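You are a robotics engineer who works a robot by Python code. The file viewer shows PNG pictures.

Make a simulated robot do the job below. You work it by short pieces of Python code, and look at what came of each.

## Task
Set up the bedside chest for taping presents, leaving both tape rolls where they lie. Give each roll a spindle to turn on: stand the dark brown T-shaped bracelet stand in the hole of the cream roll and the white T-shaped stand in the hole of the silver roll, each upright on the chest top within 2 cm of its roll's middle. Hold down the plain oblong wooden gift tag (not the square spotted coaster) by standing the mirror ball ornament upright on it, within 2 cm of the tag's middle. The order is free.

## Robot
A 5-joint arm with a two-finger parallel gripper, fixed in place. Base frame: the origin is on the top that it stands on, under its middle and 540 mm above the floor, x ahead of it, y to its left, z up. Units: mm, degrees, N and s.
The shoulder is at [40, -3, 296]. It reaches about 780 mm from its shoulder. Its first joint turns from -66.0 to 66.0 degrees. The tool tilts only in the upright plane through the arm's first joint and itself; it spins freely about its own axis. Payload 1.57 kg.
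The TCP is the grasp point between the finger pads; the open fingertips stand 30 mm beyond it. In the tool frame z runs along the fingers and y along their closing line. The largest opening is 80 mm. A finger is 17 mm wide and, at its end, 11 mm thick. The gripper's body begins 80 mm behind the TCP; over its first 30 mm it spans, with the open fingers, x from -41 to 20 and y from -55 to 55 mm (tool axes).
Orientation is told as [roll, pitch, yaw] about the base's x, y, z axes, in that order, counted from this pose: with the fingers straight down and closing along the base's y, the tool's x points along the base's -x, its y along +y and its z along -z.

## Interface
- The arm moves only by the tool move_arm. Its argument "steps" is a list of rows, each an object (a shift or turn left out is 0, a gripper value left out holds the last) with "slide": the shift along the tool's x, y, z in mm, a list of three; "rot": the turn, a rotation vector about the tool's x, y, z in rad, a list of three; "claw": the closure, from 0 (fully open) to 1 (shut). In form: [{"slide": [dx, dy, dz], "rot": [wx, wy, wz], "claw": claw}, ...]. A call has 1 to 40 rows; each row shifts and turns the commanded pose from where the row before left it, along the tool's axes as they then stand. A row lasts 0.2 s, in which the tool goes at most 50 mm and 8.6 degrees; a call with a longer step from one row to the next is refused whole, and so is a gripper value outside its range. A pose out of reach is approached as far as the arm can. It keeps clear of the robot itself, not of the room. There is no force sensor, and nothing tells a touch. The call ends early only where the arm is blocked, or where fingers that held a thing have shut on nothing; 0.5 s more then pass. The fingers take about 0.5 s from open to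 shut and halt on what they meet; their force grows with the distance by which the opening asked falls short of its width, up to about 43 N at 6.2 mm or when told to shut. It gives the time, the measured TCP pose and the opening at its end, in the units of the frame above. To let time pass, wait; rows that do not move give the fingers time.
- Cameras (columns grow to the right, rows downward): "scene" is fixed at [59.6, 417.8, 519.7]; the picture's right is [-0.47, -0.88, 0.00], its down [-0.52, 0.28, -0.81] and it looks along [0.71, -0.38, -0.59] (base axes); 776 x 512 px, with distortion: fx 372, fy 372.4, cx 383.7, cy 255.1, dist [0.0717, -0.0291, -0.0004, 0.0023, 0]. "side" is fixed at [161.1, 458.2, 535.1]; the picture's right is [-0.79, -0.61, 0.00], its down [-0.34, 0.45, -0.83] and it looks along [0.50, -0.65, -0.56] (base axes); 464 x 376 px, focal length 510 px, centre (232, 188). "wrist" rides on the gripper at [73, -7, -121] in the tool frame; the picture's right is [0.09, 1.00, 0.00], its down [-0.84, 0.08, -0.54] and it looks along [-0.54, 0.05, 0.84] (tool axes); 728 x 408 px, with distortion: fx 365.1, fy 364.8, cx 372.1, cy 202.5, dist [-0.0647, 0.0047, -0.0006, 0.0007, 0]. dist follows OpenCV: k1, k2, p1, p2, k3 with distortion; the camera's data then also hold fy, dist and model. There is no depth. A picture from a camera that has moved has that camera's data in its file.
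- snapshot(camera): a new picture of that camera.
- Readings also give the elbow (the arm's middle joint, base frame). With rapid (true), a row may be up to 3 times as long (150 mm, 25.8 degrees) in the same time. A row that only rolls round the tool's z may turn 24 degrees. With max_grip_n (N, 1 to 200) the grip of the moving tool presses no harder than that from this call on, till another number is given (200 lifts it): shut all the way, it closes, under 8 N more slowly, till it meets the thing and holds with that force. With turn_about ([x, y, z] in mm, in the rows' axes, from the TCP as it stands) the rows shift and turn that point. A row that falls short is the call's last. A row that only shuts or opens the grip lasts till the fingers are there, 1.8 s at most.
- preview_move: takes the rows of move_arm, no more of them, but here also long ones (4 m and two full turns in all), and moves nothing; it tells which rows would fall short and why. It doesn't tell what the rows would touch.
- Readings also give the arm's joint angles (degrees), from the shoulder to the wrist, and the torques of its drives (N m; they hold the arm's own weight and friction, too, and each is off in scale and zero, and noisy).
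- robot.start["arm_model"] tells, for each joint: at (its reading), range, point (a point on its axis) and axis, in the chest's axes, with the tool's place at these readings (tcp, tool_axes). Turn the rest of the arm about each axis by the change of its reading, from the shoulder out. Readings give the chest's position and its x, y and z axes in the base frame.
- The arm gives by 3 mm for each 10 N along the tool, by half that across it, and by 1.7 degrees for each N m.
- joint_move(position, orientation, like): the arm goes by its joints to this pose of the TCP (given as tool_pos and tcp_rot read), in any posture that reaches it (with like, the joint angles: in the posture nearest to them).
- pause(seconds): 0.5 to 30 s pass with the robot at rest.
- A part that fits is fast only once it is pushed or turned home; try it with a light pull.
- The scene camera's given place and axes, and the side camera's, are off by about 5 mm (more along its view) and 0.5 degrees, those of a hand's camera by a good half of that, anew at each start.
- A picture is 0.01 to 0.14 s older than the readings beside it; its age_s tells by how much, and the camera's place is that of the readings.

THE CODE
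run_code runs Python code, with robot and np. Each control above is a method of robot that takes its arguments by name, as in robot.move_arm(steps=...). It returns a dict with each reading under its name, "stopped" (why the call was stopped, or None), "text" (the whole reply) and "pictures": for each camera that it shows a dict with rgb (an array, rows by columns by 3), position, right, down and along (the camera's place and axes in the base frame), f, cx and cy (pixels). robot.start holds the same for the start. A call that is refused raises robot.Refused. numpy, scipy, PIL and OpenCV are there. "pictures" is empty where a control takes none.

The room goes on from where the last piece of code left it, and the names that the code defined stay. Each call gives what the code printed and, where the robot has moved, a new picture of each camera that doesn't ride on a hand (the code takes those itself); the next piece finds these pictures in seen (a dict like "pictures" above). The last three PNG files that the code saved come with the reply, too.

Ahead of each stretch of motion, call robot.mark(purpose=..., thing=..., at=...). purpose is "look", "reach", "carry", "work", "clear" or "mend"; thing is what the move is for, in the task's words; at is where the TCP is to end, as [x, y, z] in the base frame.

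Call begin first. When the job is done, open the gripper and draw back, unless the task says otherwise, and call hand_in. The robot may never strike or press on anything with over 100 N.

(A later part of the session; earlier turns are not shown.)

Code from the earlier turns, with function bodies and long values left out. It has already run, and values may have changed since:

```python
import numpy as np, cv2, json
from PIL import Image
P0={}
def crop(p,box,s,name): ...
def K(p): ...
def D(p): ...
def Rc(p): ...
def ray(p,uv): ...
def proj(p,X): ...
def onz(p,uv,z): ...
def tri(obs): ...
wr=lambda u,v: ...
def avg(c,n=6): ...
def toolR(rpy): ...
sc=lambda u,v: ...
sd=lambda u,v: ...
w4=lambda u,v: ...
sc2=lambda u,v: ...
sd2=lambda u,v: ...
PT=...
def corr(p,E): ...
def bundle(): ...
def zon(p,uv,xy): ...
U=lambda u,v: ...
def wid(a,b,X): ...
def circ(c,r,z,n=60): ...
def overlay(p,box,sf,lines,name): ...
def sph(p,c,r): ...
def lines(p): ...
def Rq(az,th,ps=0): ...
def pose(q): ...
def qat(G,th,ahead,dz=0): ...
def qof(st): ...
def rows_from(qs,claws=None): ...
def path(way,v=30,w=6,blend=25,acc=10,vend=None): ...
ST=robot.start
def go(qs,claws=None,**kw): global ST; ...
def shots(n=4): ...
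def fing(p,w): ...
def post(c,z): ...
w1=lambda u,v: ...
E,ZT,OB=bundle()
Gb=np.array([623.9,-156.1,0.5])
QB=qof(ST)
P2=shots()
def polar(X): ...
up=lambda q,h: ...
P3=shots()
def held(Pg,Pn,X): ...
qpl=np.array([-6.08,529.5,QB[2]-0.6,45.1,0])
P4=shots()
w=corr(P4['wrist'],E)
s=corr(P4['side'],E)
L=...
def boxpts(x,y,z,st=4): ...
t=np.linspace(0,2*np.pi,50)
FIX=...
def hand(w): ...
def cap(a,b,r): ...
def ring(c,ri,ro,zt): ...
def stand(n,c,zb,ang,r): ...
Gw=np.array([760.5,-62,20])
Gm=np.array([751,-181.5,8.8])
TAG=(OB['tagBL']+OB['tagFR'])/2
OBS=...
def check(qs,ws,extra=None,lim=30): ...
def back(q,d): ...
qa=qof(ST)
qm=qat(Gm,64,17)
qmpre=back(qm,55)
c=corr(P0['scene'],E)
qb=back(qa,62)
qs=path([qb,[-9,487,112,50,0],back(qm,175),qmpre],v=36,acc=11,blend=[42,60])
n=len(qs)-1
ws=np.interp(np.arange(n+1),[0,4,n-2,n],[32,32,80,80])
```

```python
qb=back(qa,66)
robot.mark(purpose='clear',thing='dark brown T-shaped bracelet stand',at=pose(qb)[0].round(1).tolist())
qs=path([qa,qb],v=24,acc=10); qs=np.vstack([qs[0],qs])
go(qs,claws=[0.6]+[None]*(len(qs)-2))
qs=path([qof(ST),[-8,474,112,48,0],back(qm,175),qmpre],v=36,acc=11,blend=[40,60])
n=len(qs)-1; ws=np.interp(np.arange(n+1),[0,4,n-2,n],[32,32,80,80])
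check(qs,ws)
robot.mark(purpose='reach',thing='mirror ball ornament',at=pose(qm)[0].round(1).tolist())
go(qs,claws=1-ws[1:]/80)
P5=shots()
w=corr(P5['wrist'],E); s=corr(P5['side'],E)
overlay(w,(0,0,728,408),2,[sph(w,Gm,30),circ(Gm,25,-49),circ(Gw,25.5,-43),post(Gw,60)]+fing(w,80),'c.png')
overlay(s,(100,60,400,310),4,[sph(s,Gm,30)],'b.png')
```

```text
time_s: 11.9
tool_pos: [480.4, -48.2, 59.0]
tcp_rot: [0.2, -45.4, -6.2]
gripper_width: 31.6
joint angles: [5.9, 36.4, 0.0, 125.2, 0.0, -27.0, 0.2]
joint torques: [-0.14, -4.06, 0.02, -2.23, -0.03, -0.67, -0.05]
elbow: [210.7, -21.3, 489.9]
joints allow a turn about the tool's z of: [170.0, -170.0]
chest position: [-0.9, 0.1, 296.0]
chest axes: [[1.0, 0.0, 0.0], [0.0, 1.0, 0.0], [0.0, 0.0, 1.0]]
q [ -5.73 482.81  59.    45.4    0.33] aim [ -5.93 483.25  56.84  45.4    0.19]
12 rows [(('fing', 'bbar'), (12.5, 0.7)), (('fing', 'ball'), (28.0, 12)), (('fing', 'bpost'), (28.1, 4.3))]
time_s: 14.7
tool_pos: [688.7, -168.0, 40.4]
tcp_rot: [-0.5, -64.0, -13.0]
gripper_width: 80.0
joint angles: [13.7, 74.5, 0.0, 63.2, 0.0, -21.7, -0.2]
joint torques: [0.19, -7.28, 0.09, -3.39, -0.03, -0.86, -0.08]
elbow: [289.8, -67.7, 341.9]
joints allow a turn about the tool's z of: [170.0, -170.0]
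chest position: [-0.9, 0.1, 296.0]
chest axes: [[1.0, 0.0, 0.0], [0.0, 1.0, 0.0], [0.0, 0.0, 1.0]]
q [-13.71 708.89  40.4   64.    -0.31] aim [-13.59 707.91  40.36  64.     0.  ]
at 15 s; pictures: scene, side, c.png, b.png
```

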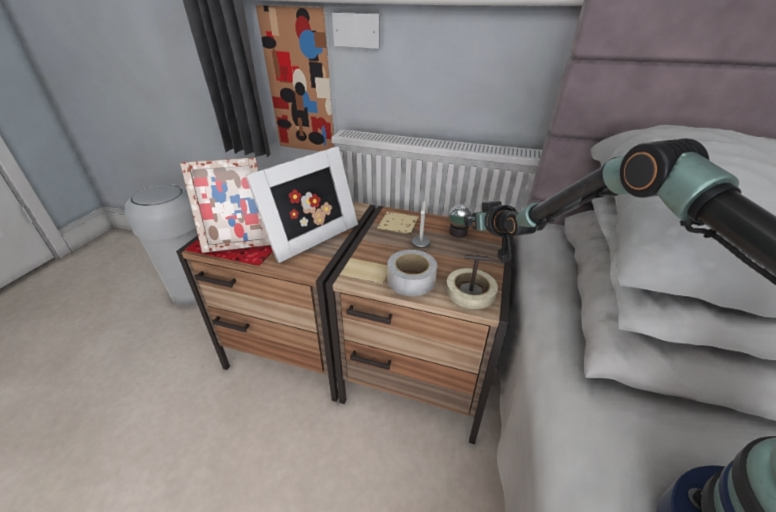

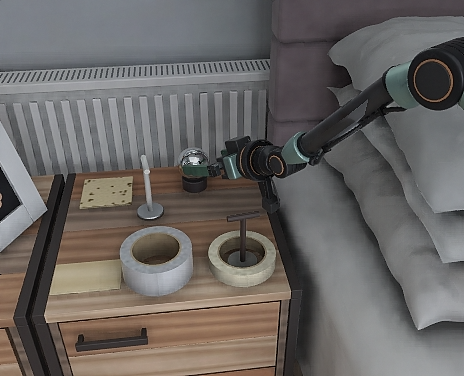

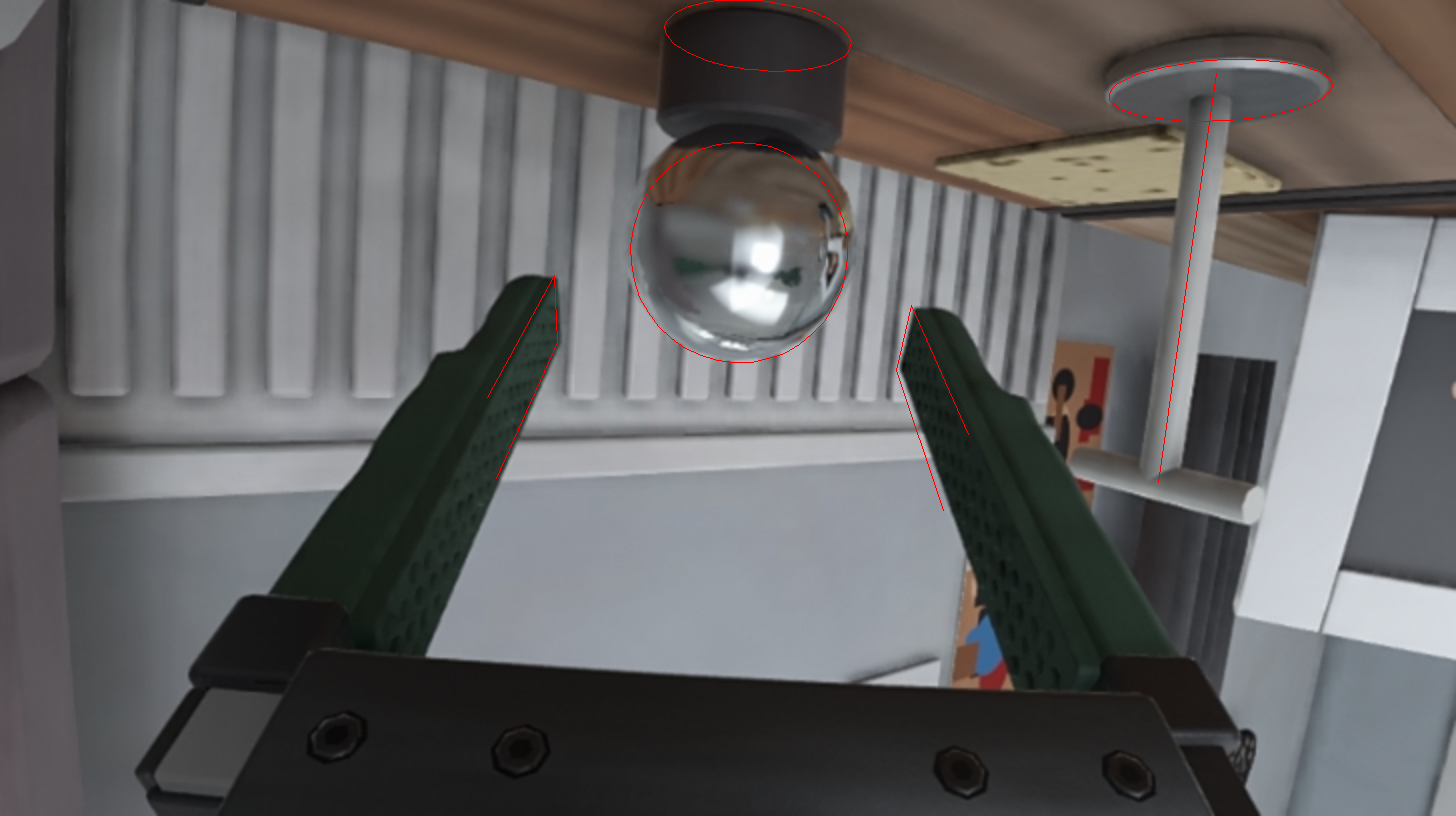

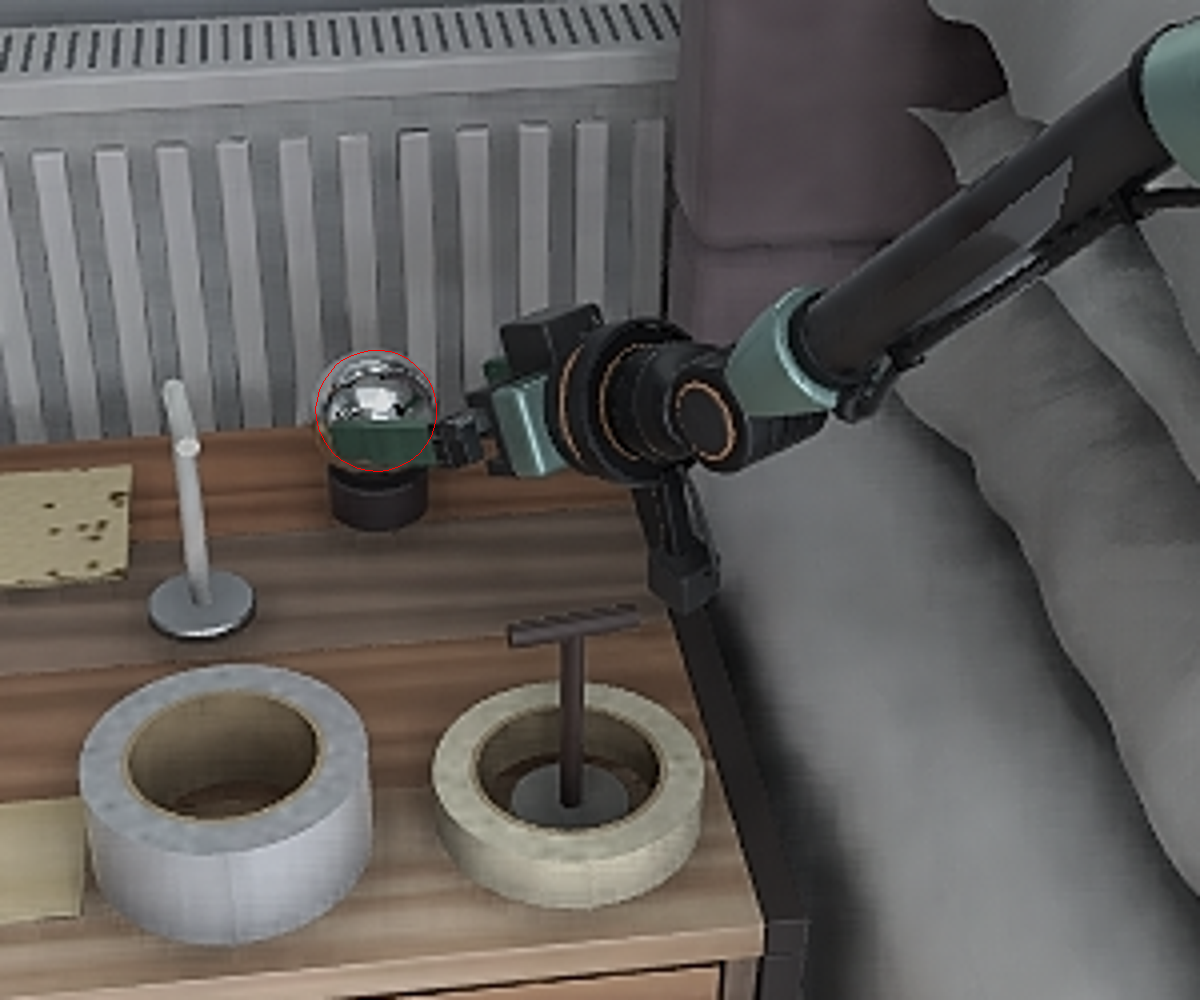

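```python
wk=lambda P,u,v:(P['wrist'],np.array([u/2,v/2]))
PT['ball']=([sc(847,215),sd(817,165),w4(153,996),w1(724,395),wk(P3,527,404),wk(P4,511,471),wk(P5,741,247)],None)
PT['wbase']=(PT['wbase'][0]+[wk(P2,1049,347),wk(P5,1211,97)],7)
PT['bbase']=(PT['bbase'][0],7)
PT['wbarN'][0].extend([wk(P2,1117,631),wk(P5,1254,504)])
PT['wbarM']=([wk(P2,1053,624),wk(P5,1158,484),sd(575,172)],None)
PT['BR'][0].extend([wk(P2,362,293),wk(P3,241,270),wk(P4,220,331)])
PT['FL'][0].extend([wk(P3,1349,306),wk(P4,1354,377)])
PT['tagFL'][0].extend([wk(P3,1261,325),wk(P4,1264,390)])
E,ZT,OB=bundle()
Gm=OB['ball'].copy(); qm=qat(Gm,64,17); print(qm)
print(robot.preview_move(steps=rows_from(path([qof(ST),qm,up(qm,30)])))['text'])
```

```text
[[-3.45 -2.19 -6.07 -0.29  0.18  0.36]
 [ 1.53 -1.69 -5.68 -0.09  0.26 -0.15]
 [ 1.39 -2.86 -1.44  0.27 -0.17 -0.13]] zt -50.2 0.6 cost 50.409779794495236
cream [537.8 -56.2 -26.3] [1.4 0.8 1.7] r 541.0 [[-0.0, 0.4], [0.5, 0.1], [0.0, 0.5]]
silver [637.6  42.8  -2.1] [1.5 0.8 1.3] r 639.0 [[0.1, 0.1], [0.0, 0.0], [0.0, 0.1]]
wbase [761.2 -61.4 -43.2] [1.5 0.6 0.6] r 764.0 [[-0.0, -0.5], [-0.1, -0.6], [-0.3, 0.4], [-0.2, -0.3], [-0.3, 1.0], [0.7, -0.4]]
bbase [ 624.  -156.2  -43.4] [1.3 0.5 0.8] r 643.0 [[0.3, -0.1], [0.1, -0.2], [0.1, -0.0]]
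ball [ 753.6 -181.9    6.4] [1.5 0.5 0.5] r 775.0 [[-0.4, 0.0], [0.3, 0.0], [0.5, 0.3], [0.1, -1.9], [-0.3, 0.4], [0.3, -1.7], [-0.3, 0.5]]
bbarL [ 641.7 -137.2   49.7] [1.5 0.4 0.5] r 656.0 [[0.0, -0.4], [0.0, 0.3], [-0.0, 0.0]]
FR [438.1 -50.7 -49.8] [0.9 0.8 0.9] r 441.0 [[-0.1, 0.1], [0.2, 0.8], [-0.2, 0.2]]
FL [707.5 215.1 -51. ] [1.6 1.3 0.9] r 739.0 [[0.6, -0.4], [-0.1, -0.7], [0.0, 0.5], [0.3, -0.6]]
BR [ 720.  -331.8  -50.2] [1.4 1.3 0.6] r 793.0 [[-0.4, 0.1], [-0.1, -0.0], [0.3, -0.9], [-1.1, 0.9], [0.8, 0.2], [-0.2, -0.2]]
BL [989.4 -64.2 -50.1] [3.1 1.8 0.9] r 991.0 [[0.3, -0.2], [-0.2, 0.2]]
tagBL [782.3 139.5 -47.9] [1.9 1.1 0.9] r 795.0 [[-0.5, 0.2], [-0.0, -0.2], [-0.2, -0.2]]
tagFL [732.1 188.1 -48.5] [1.6 1.2 0.7] r 756.0 [[0.0, 0.1], [0.1, 0.4], [0.0, 0.2], [-0.1, 0.1]]
tagFR [655.8 111.2 -48.2] [1.6 1.3 0.9] r 665.0 [[-0.3, 0.2], [0.1, -0.2]]
coFR [806.4 -54.2 -46.4] [2.  0.8 0.9] r 808.0 [[-0.9, 0.7], [-0.3, 0.4], [-0.0, -0.6], [-0.4, 0.2]]
coFL [877.7  14.  -47. ] [2.  0.9 0.8] r 878.0 [[0.0, 0.0], [-0.1, -0.1], [0.0, -0.2]]
coBL [952.  -58.2 -47.2] [3.  1.7 0.9] r 954.0 [[0.0, -0.4], [0.0, 0.2]]
coBR [ 880.9 -128.9  -47.1] [2.6 1.8 0.9] r 890.0 [[0.1, 0.4], [-0.1, -0.2]]
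bbarR [ 605.  -173.9   49.9] [1.6 0.7 0.5] r 629.0 [[0.3, 0.1], [-0.1, -0.2], [0.1, -0.0]]
bbarM [ 623.7 -155.8   49.7] [1.5 0.5 0.5] r 643.0 [[0.4, -0.2], [-0.1, -0.0], [0.1, -0.0]]
wbarN [739.9 -45.9  59.3] [1.2 0.6 0.4] r 741.0 [[-0.2, 0.2], [0.0, 0.2], [0.8, -0.9], [-0.2, 0.4], [-0.2, 0.1]]
wbarM [760.2 -61.5  60.1] [1.4 0.6 0.6] r 763.0 [[0.1, 1.2], [0.0, -0.7], [0.2, -0.2]]
[[1.5, -1.1], [1.5, 1.5], [-0.3, -2.0], [-0.7, 0.3], [-0.7, -0.4], [0.3, 0.2], [-0.7, -0.7], [-0.2, -0.4], [1.5, -1.0], [-1.0, -2.2], [-0.1, 2.1], [-0.7, 0.5]]
[-13.56721548 759.97760376  13.89517987  64.           0.        ]
every row is in reach
at 15 s; pictures: scene, side
```

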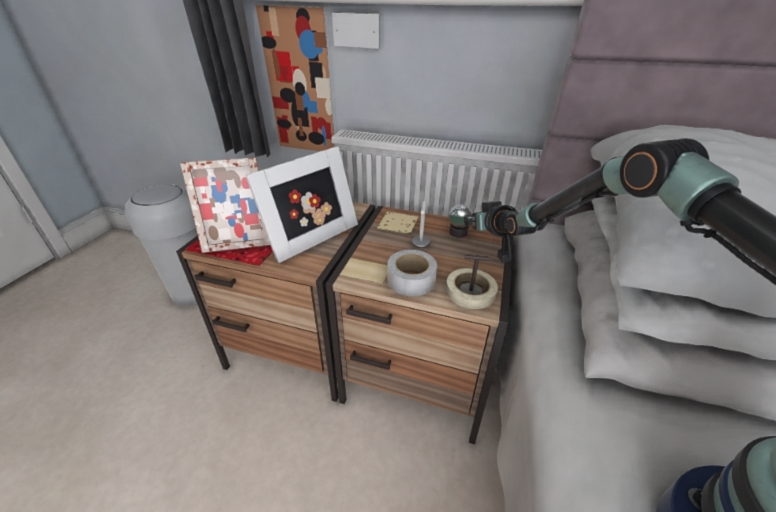

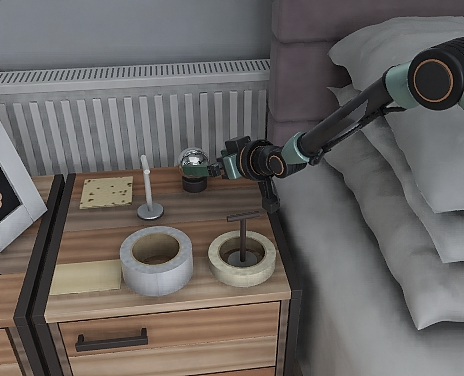

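```python
qm=qat(Gm,65.5,18)
OBS['ball']=cap(Gm,Gm,31.5);OBS['ballbase']=ring(Gm,-1,26,-22)
qs=path([qof(ST),qm],v=16,acc=8,vend=2.5); check(qs,80)
robot.mark(purpose='reach',thing='mirror ball ornament',at=pose(qm)[0].round(1).tolist())
go(qs)
P6=shots()
w=corr(P6['wrist'],E); s=corr(P6['side'],E)
print('ball in tool',(Gm-w['T'][0])@w['T'][1])
overlay(w,(0,0,728,408),2,[sph(w,Gm,31.5),circ(Gm,25,-50),[Gm]]+fing(w,80),'c.png')
overlay(s,(100,60,400,310),4,[sph(s,Gm,31.5)]+fing(s,80),'b.png')
```

```text
8 rows [(('fing', 'ball'), (8.1, 4.7)), (('fing', 'ballbase'), (21.5, 8)), (('cam', 'cream'), (23.3, 8))]
time_s: 16.5
tool_pos: [730.8, -176.7, 21.6]
tcp_rot: [0.1, -65.0, -13.8]
gripper_width: 80.0
joint angles: [13.6, 90.7, 0.0, 34.9, 0.0, -10.6, 0.1]
joint torques: [-0.21, -6.99, 0.04, -3.59, -0.02, -1.1, -0.06]
elbow: [289.2, -68.4, 272.8]
joints allow a turn about the tool's z of: [170.0, -170.0]
chest position: [-0.9, 0.1, 296.0]
chest axes: [[1.0, 0.0, 0.0], [0.0, 1.0, 0.0], [0.0, 0.0, 1.0]]
stopped in row 7: the arm was blocked; the commanded pose is now the measured one
q [-13.59 751.86  21.6   65.     0.09] aim [-13.57 758.88  13.91  65.5    0.  ]
ball in tool [ 3.84906303  0.38073602 27.61118836]
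at 17 s; pictures: scene, side, c.png, b.png
```

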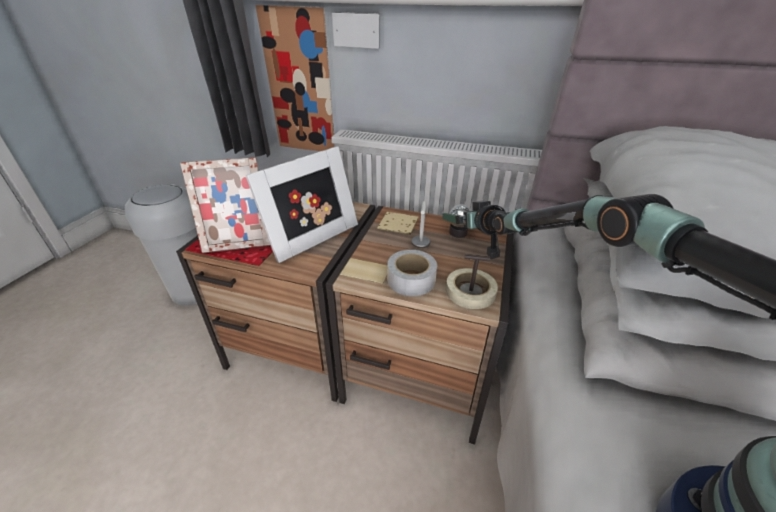

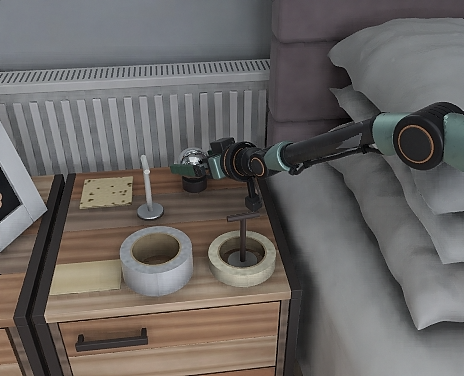

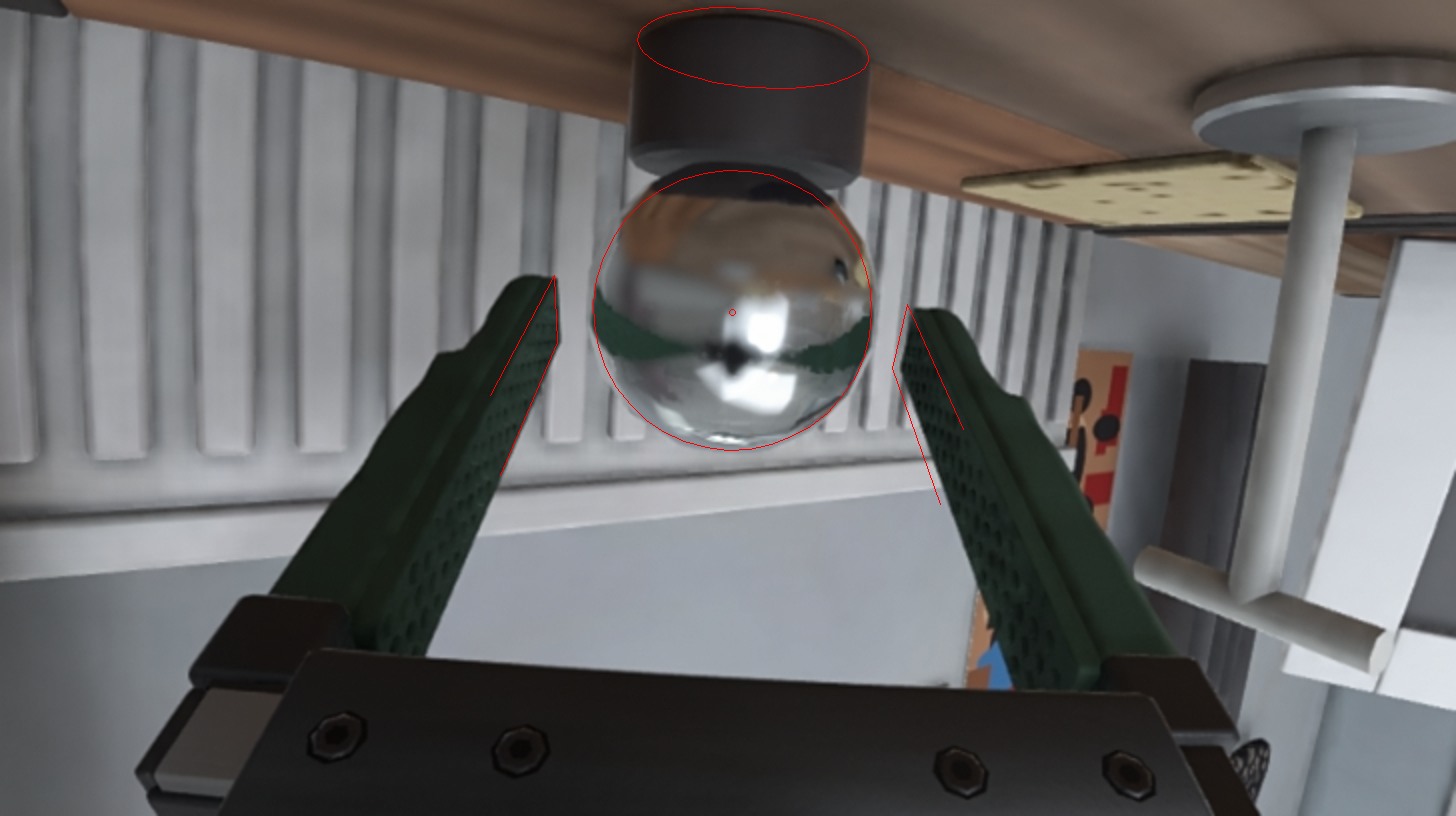

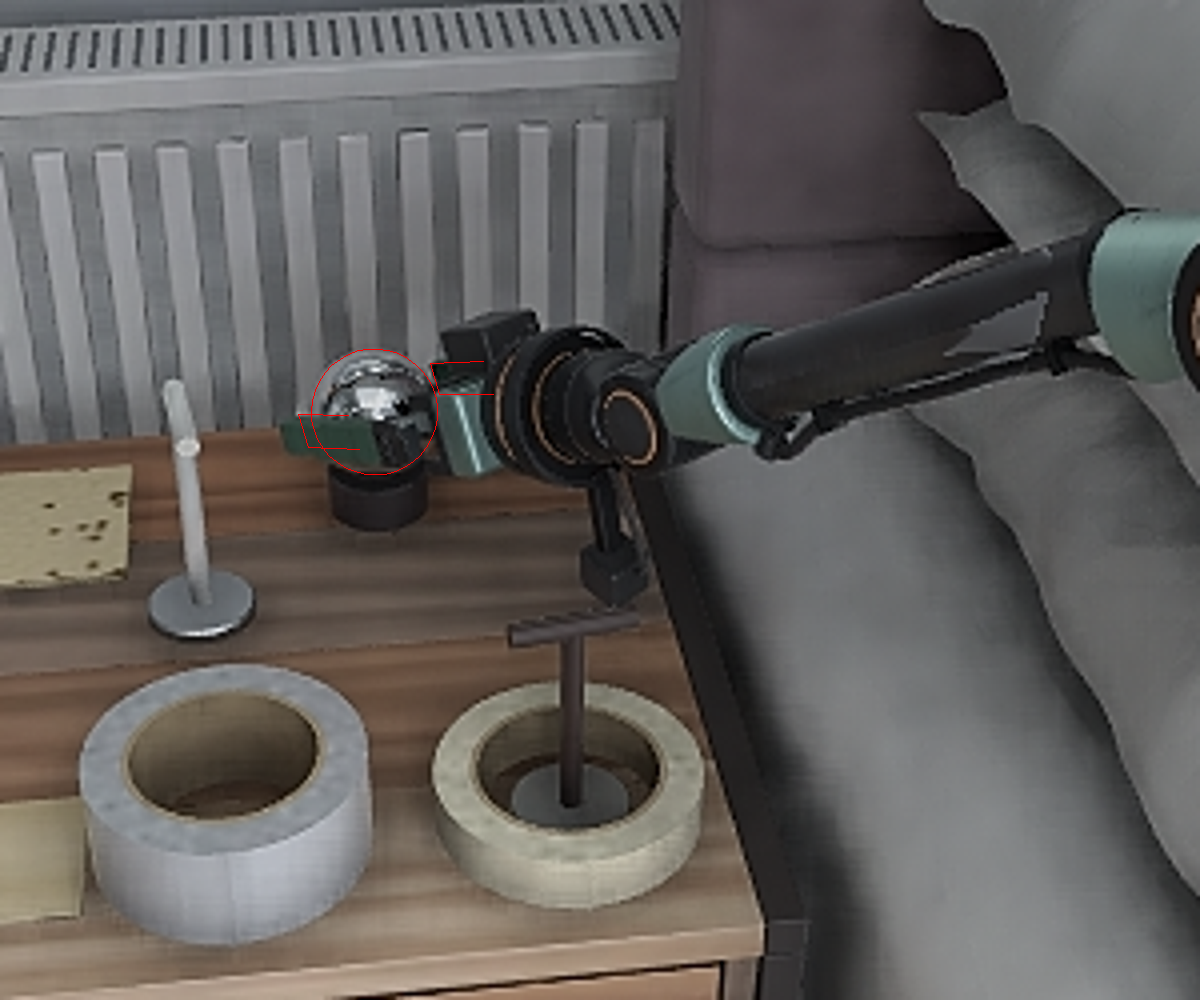

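```python
def pair(A,B,box,s,name):
    a=Image.fromarray(A['rgb']).crop(box);b=Image.fromarray(B['rgb']).crop(box)
    im=Image.new('RGB',(a.width*2,a.height));im.paste(a,(0,0));im.paste(b,(a.width,0));im.resize((im.width*s,im.height*s),Image.BICUBIC).save(name)
pair(P5['scene'],P6['scene'],(520,90,776,440),3,'a.png')
pair(P5['side'],P6['side'],(290,0,464,340),4,'b.png')
d=np.abs(P6['scene']['rgb'].astype(float)-P0['scene']['rgb']).mean(2)
Image.fromarray(np.clip(d*10,0,255).astype(np.uint8)).resize((1552,1024)).save('c.png')
```

```text
at 17 s; pictures: a.png, b.png, c.png
```

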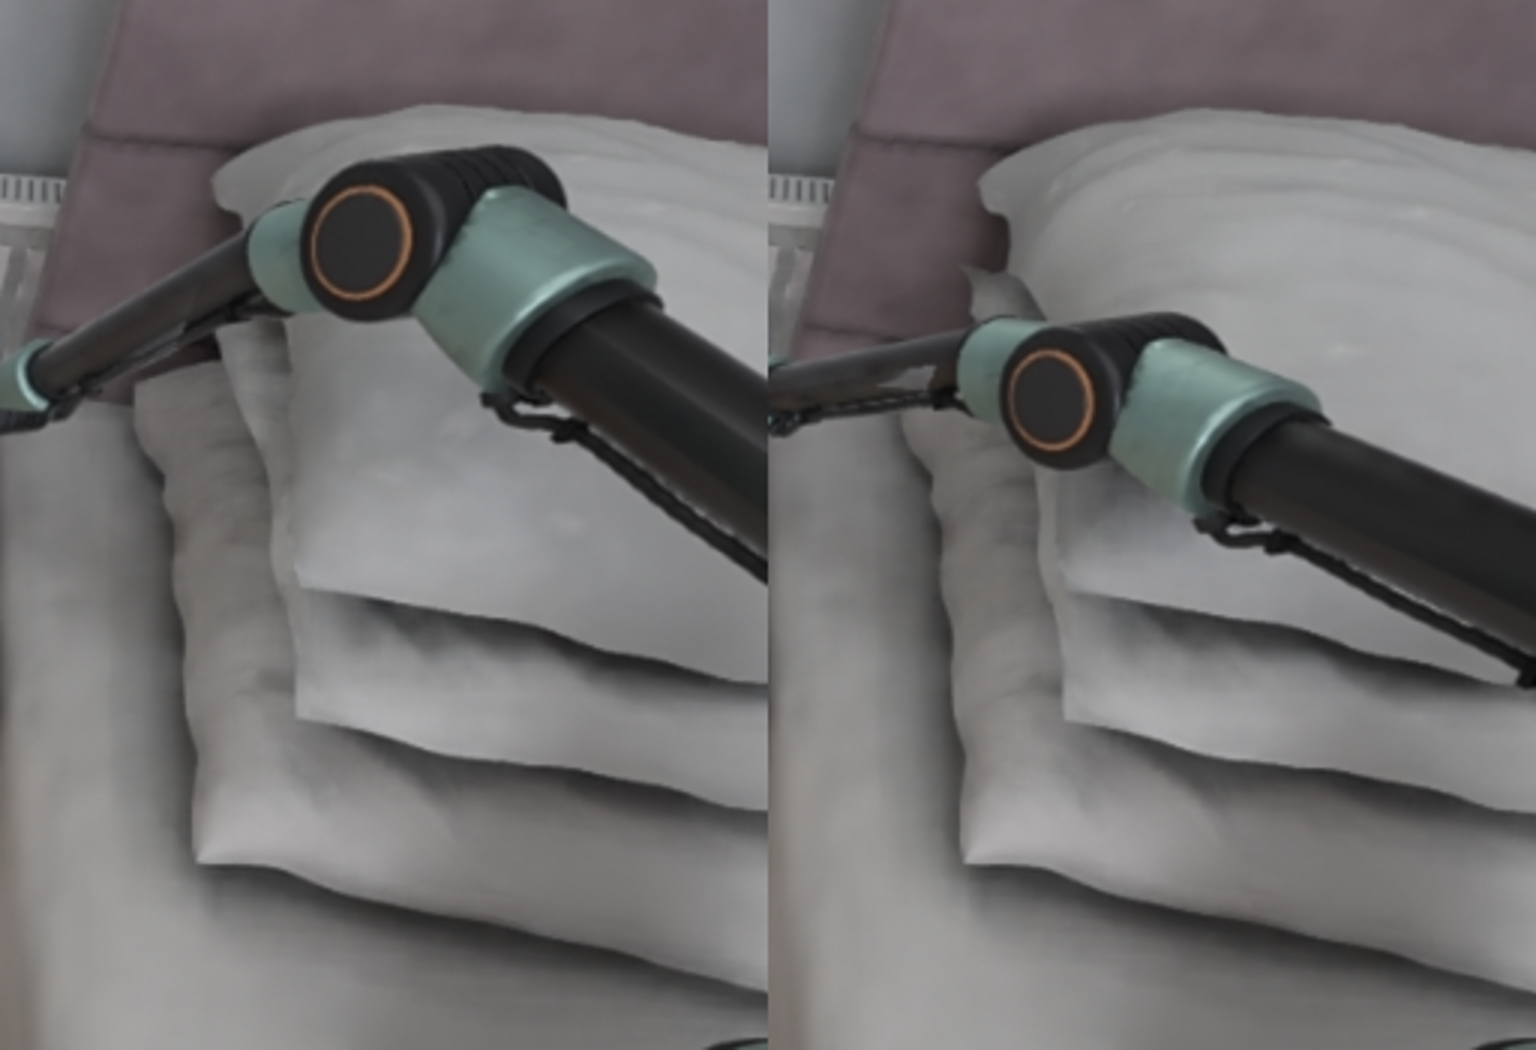

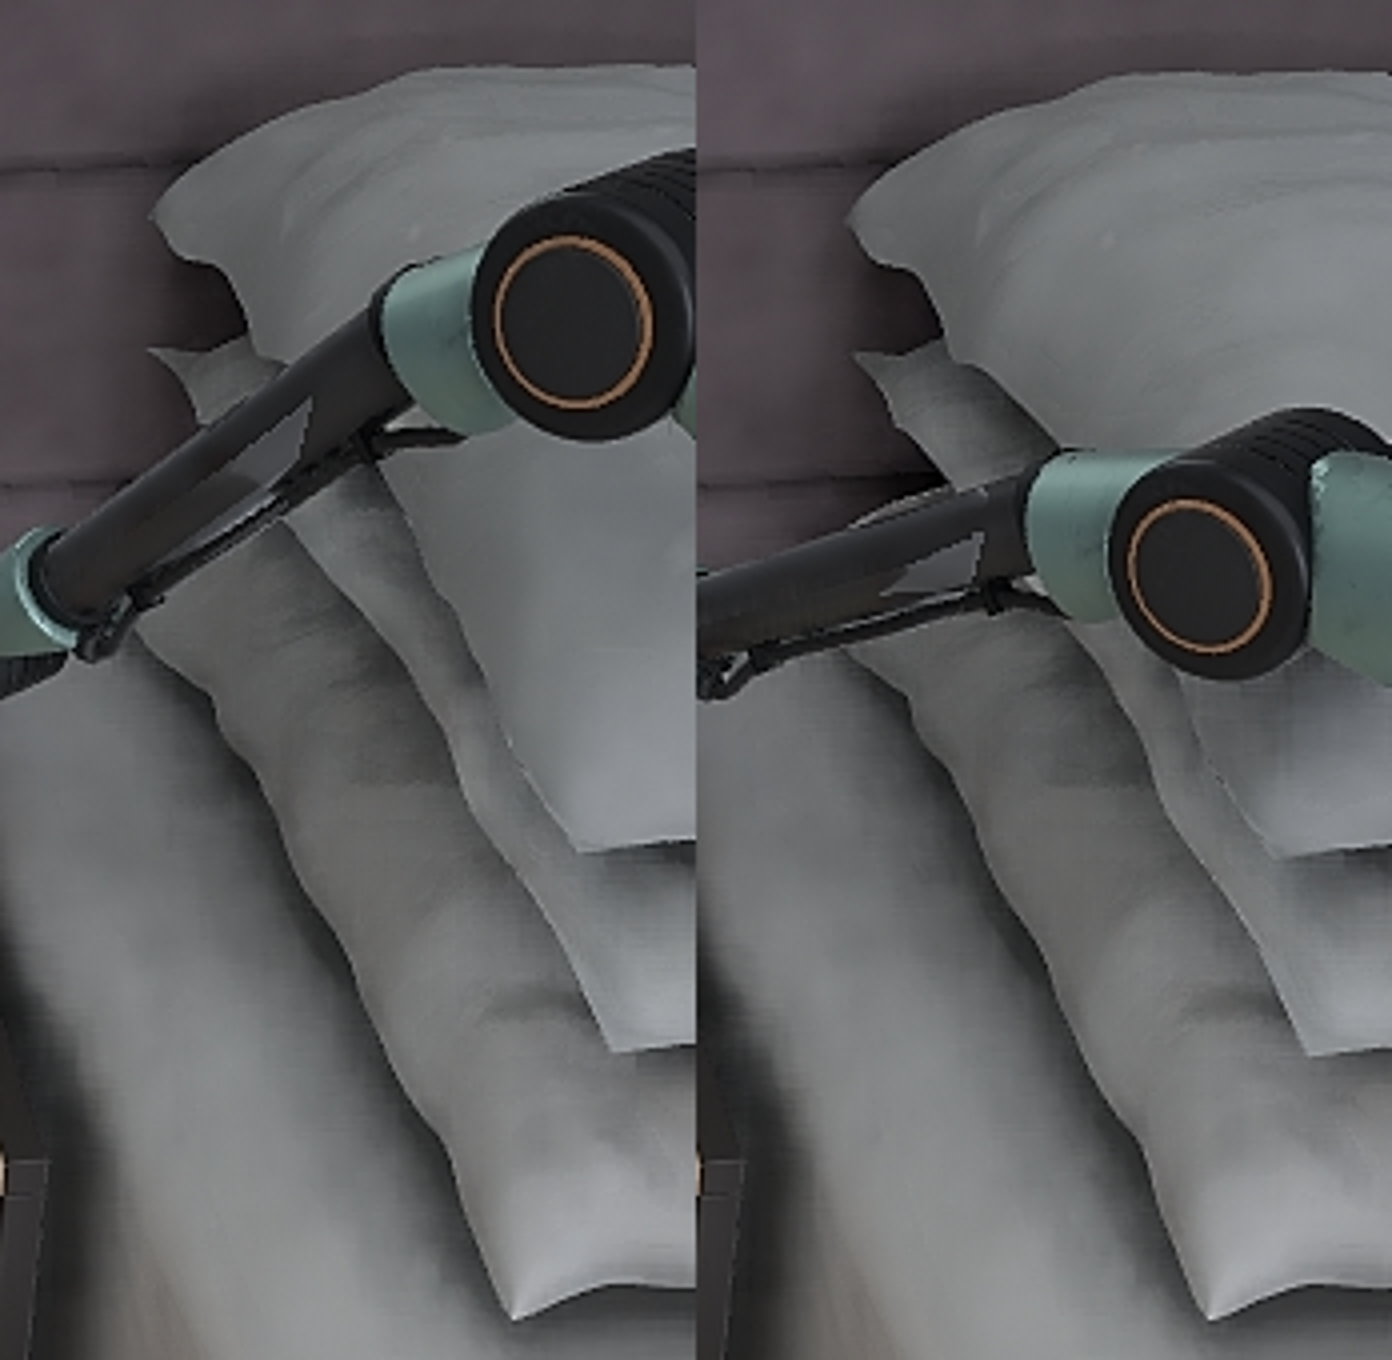

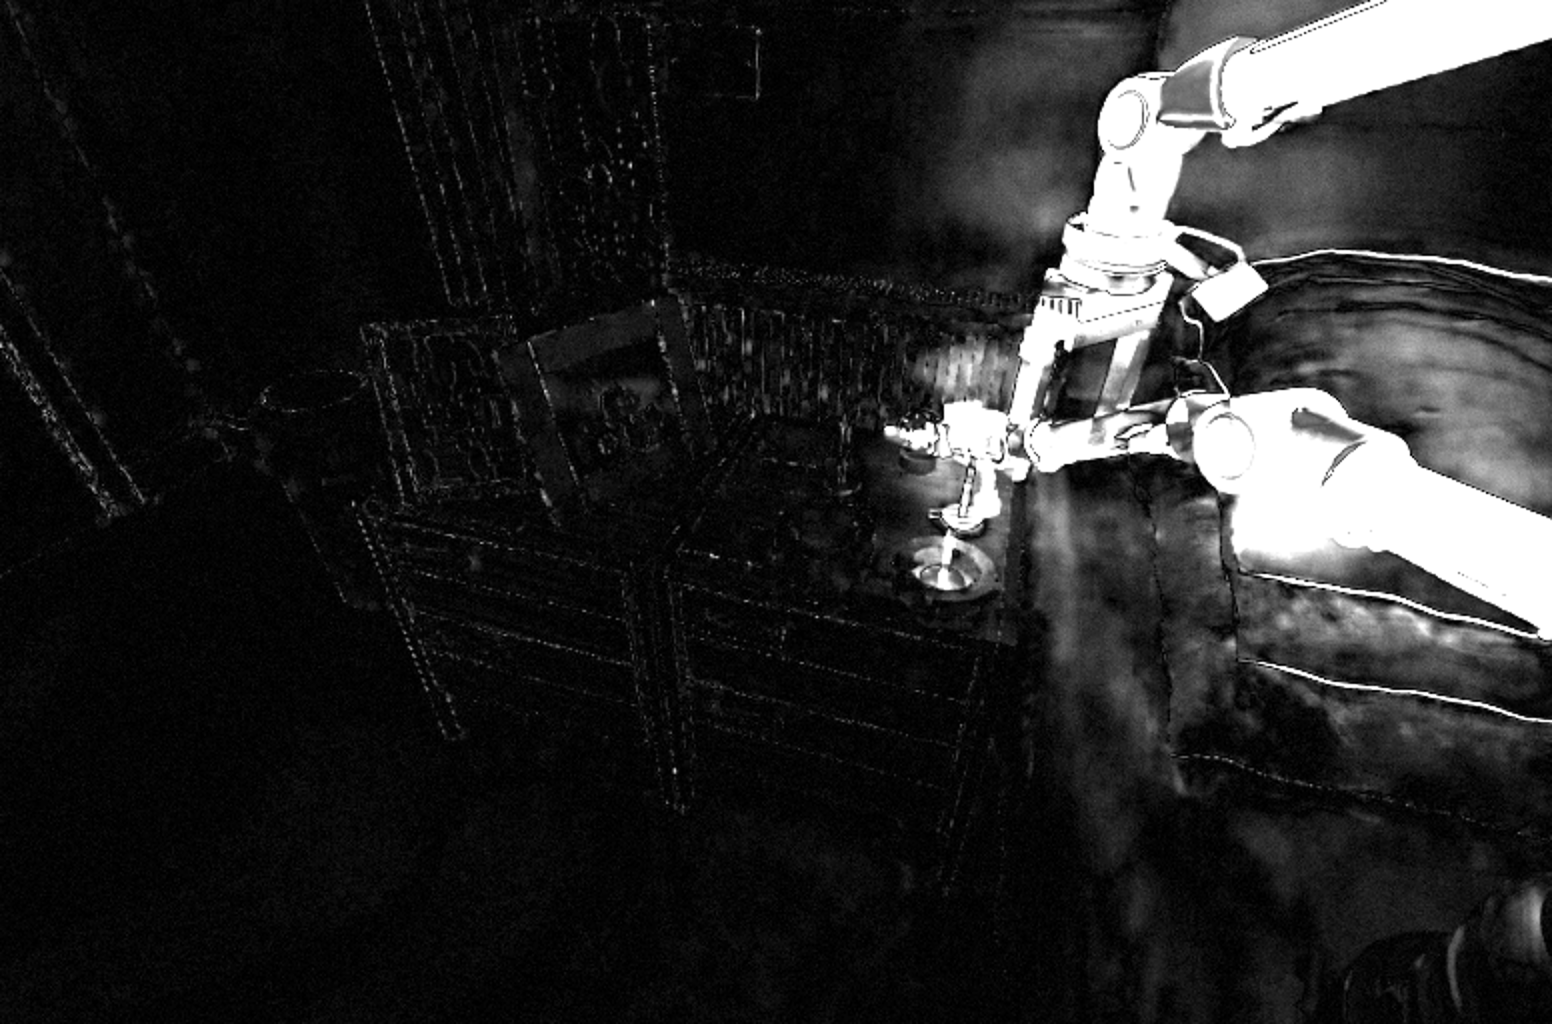

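```python
cs,cd=corr(P5['scene'],E),corr(P5['side'],E)
for nm,a,b in [('top',(302,585),(582,852)),('mid',(298,717),(612,1052)),('low',(197,862),(515,1321)),('topfar',(213,178),(150,215))]:
    print(nm,tri([(cs,np.array([520+a[0]/3,90+a[1]/3])),(cd,np.array([290+b[0]/4,b[1]/4]))]))
crop(P6['wrist'],(240,0,500,250),5,'a.png')
crop(P5['wrist'],(290,0,450,200),6,'b.png')
crop(P3['wrist'],(215,135,315,245),10,'c.png')
```

```text
top (array([258.7, -45.2, 189.2]), [[0.2, -0.3], [-0.1, 0.4]])
mid (array([236. , -46.5, 124.7]), [[0.2, -0.3], [-0.1, 0.5]])
low (array([236.4, -22.6,  28.5]), [[0.1, -0.1], [-0.1, 0.2]])
topfar (array([ 585.8, -383.9,  209.9]), [[-0.2, 0.3], [0.1, -0.3]])
at 17 s; pictures: a.png, b.png, c.png
```

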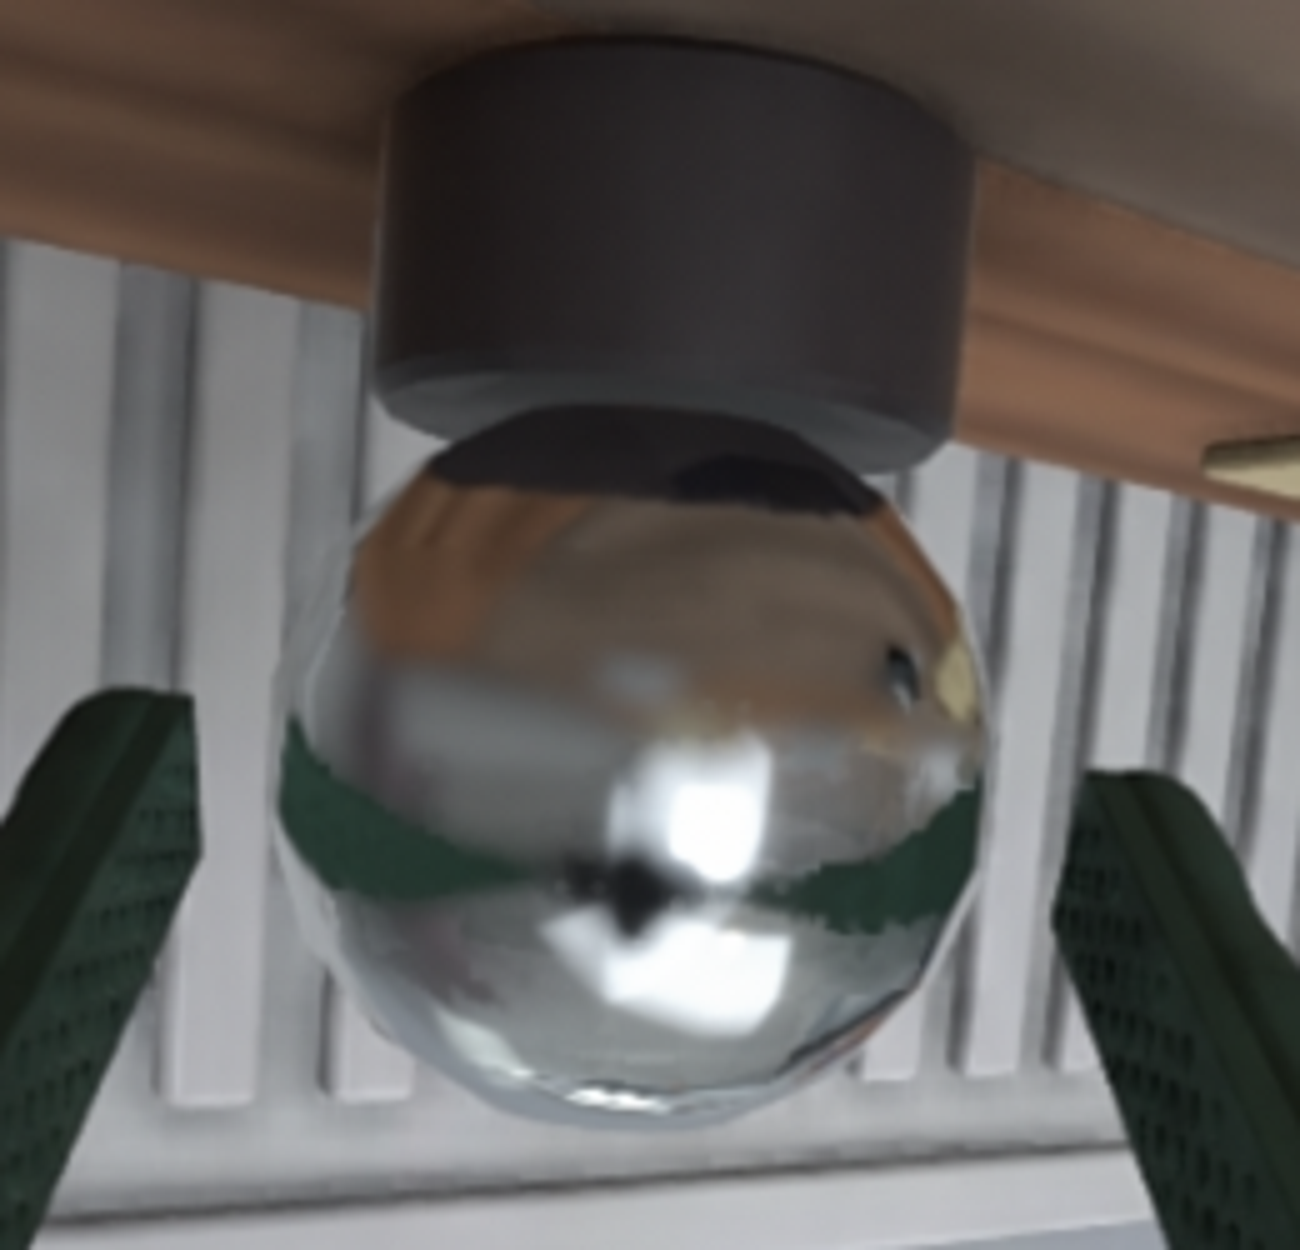

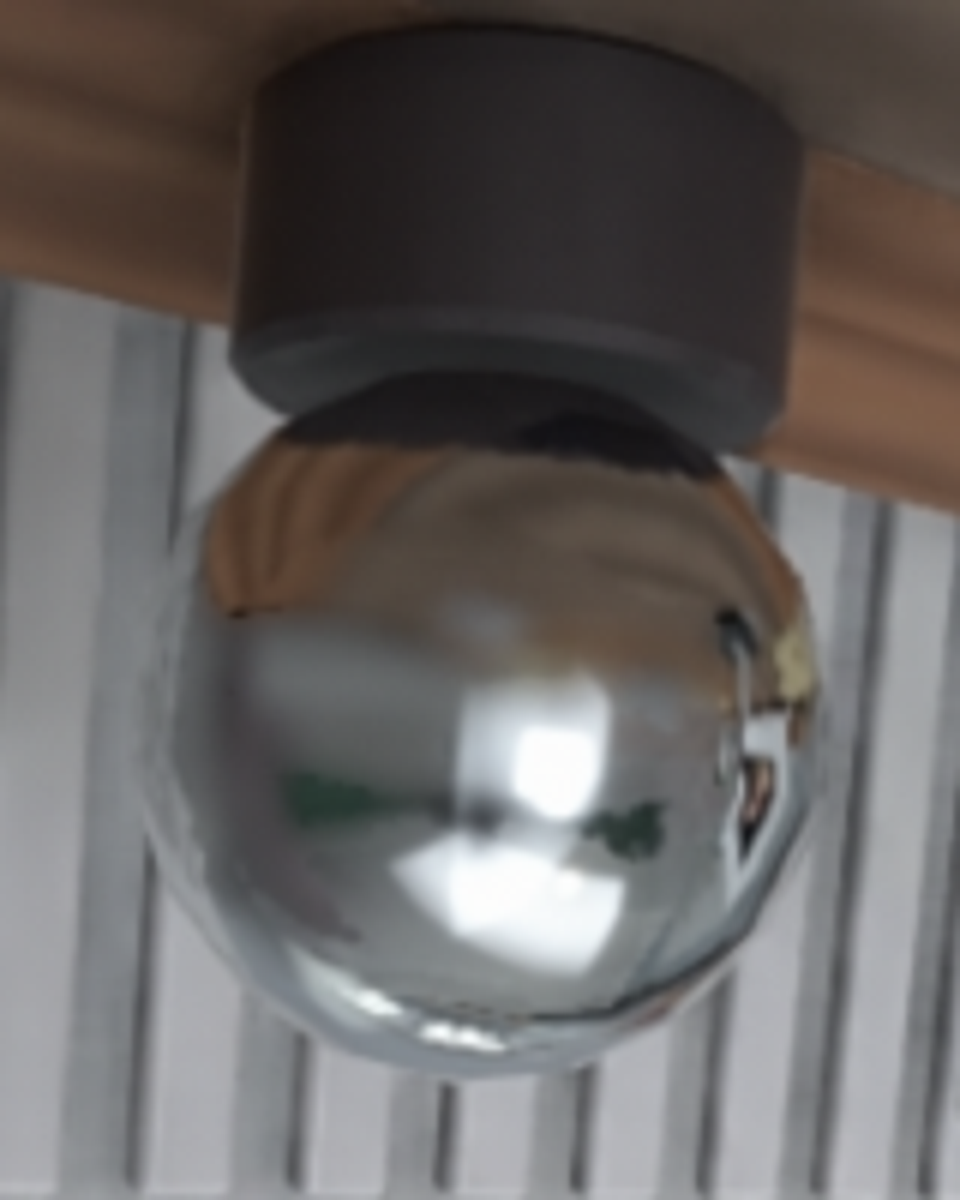

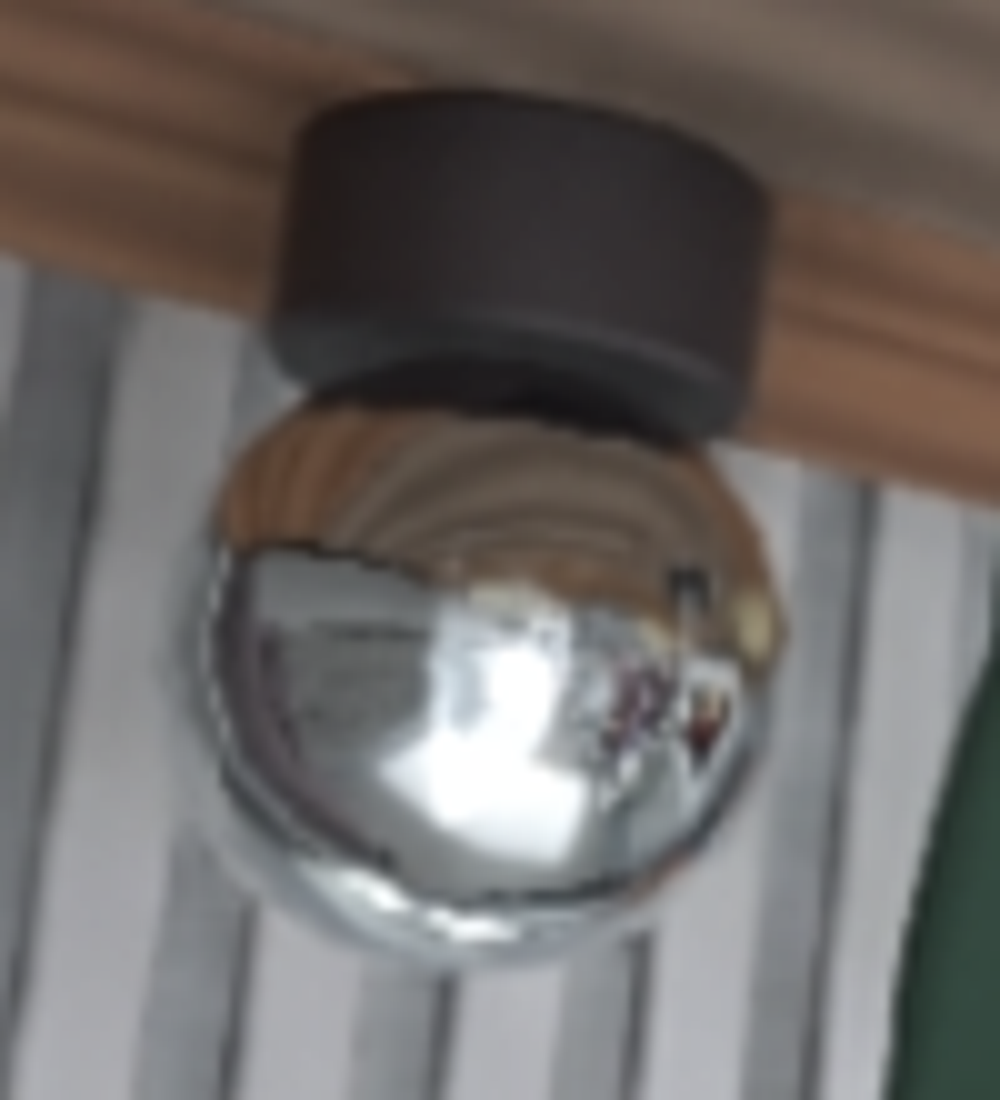

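```python
edges=[(P6,(240,0),5,[(600,402),(450,450),(357,540),(275,700),(277,820),(330,960),(410,1050),(520,1115),(640,1132),(760,1110),(870,1045),(950,945),(992,790),(963,620),(880,497),(780,432)]),
(P5,(290,0),6,[(470,368),(290,428),(200,520),(135,700),(152,840),(215,950),(300,1030),(450,1080),(580,1066),(700,998),(790,890),(830,740),(800,580),(720,463),(600,388)]),
(P3,(215,135),10,[(310,405),(215,505),(175,650),(205,810),(260,895),(450,970),(640,925),(740,820),(788,640),(755,520),(700,440),(500,355)])]
def conefit(P,o,s,pts):
    w=corr(P['wrist'],E); Dd=np.array([ray(w,np.array(o)+np.array(p)/s)[1] for p in pts])
    a=np.linalg.lstsq(Dd,np.ones(len(Dd)),rcond=None)[0]; c=1/np.linalg.norm(a); return w['position'],a*c,np.sqrt(1-c*c)
CF=[conefit(*e) for e in edges]
Tp,TR=P6['wrist']['T']
for R in (30.5,31,31.5,32,32.5,33):
    X=[o+d*R/sn for o,d,sn in CF]; print(R,[x.round(1).tolist() for x in X],((X[0]-Tp)@TR).round(1))
w=corr(P6['wrist'],E)
for uv,y in [((192,696),-40),((202,860),-40),((1085,772),40),((1051,925),40)]:
    o,d=ray(w,np.array([240,0])+np.array(uv)/5);o=TR.T@(o-Tp);d=TR.T@d;print((o+d*(y-o[1])/d[1]).round(1),(o+d*(30-o[2])/d[2]).round(1))
```

```text
30.5 [[745.4, -180.0, 5.6], [742.6, -179.6, 6.6], [737.7, -175.9, 8.5]] [ 8.1  0.3 20.3]
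31 [[748.0, -180.5, 5.7], [745.7, -180.2, 6.3], [743.4, -178.0, 7.4]] [ 7.   0.4 22.7]
31.5 [[750.5, -181.0, 5.7], [748.9, -180.9, 6.0], [749.2, -180.1, 6.2]] [ 5.9  0.4 25. ]
32 [[753.0, -181.6, 5.7], [752.0, -181.5, 5.7], [754.9, -182.2, 5.1]] [ 4.8  0.5 27.3]
32.5 [[755.5, -182.1, 5.7], [755.2, -182.2, 5.4], [760.7, -184.3, 3.9]] [ 3.7  0.6 29.6]
33 [[758.1, -182.6, 5.8], [758.4, -182.9, 5.1], [766.4, -186.4, 2.8]] [ 2.6  0.7 32. ]
[  6.9 -40.   32.1] [  7.8 -39.5  30. ]
[-10.6 -40.   33. ] [ -8.9 -39.3  30. ]
[10.1 40.  24.2] [ 7.4 41.8 30. ]
[-5.3 40.  23.5] [-8.9 42.  30. ]
at 17 s; pictures: none, as the robot has not moved
```

```python
q1=qof(ST); t1=np.radians(q1[3]); t2=np.radians(q1[3]-1.3)
q2=q1+np.array([0,214.8*np.sin(t2)-215*np.sin(t1),-214.8*np.cos(t2)+215*np.cos(t1),-1.3,0])
robot.mark(purpose='reach',thing='mirror ball ornament',at=pose(q2)[0].round(1).tolist())
go(np.array([q1,(q1+q2)/2,q2,q2]),claws=[0.05,0.1,1.0],max_grip_n=22)
QM=qof(ST)
P7=shots()
w=corr(P7['wrist'],E)
Gm=np.array([752,-181.4,5.7])
print('ball in tool',(Gm-w['T'][0])@w['T'][1])
overlay(w,(240,0,500,250),5,[sph(w,Gm,31.8),[Gm]],'a.png')
```

```text
time_s: 18.0
tool_pos: [728.6, -176.0, 17.3]
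tcp_rot: [-0.2, -64.0, -13.3]
gripper_width: 63.3
joint angles: [13.6, 90.7, 0.0, 35.2, 0.0, -9.8, -0.1]
joint torques: [-0.12, -6.67, 0.1, -4.04, -0.04, -1.09, -0.03]
elbow: [289.2, -68.4, 272.8]
joints allow a turn about the tool's z of: [170.0, -170.0]
chest position: [-0.9, 0.1, 296.0]
chest axes: [[1.0, 0.0, 0.0], [0.0, 1.0, 0.0], [0.0, 0.0, 1.0]]
q [-13.58 749.56  17.3   64.    -0.12] aim [-13.59 749.57  17.29  63.7    0.09]
ball in tool [-0.10132057  0.2210905  26.66872425]
at 18 s; pictures: scene, side, a.png
```

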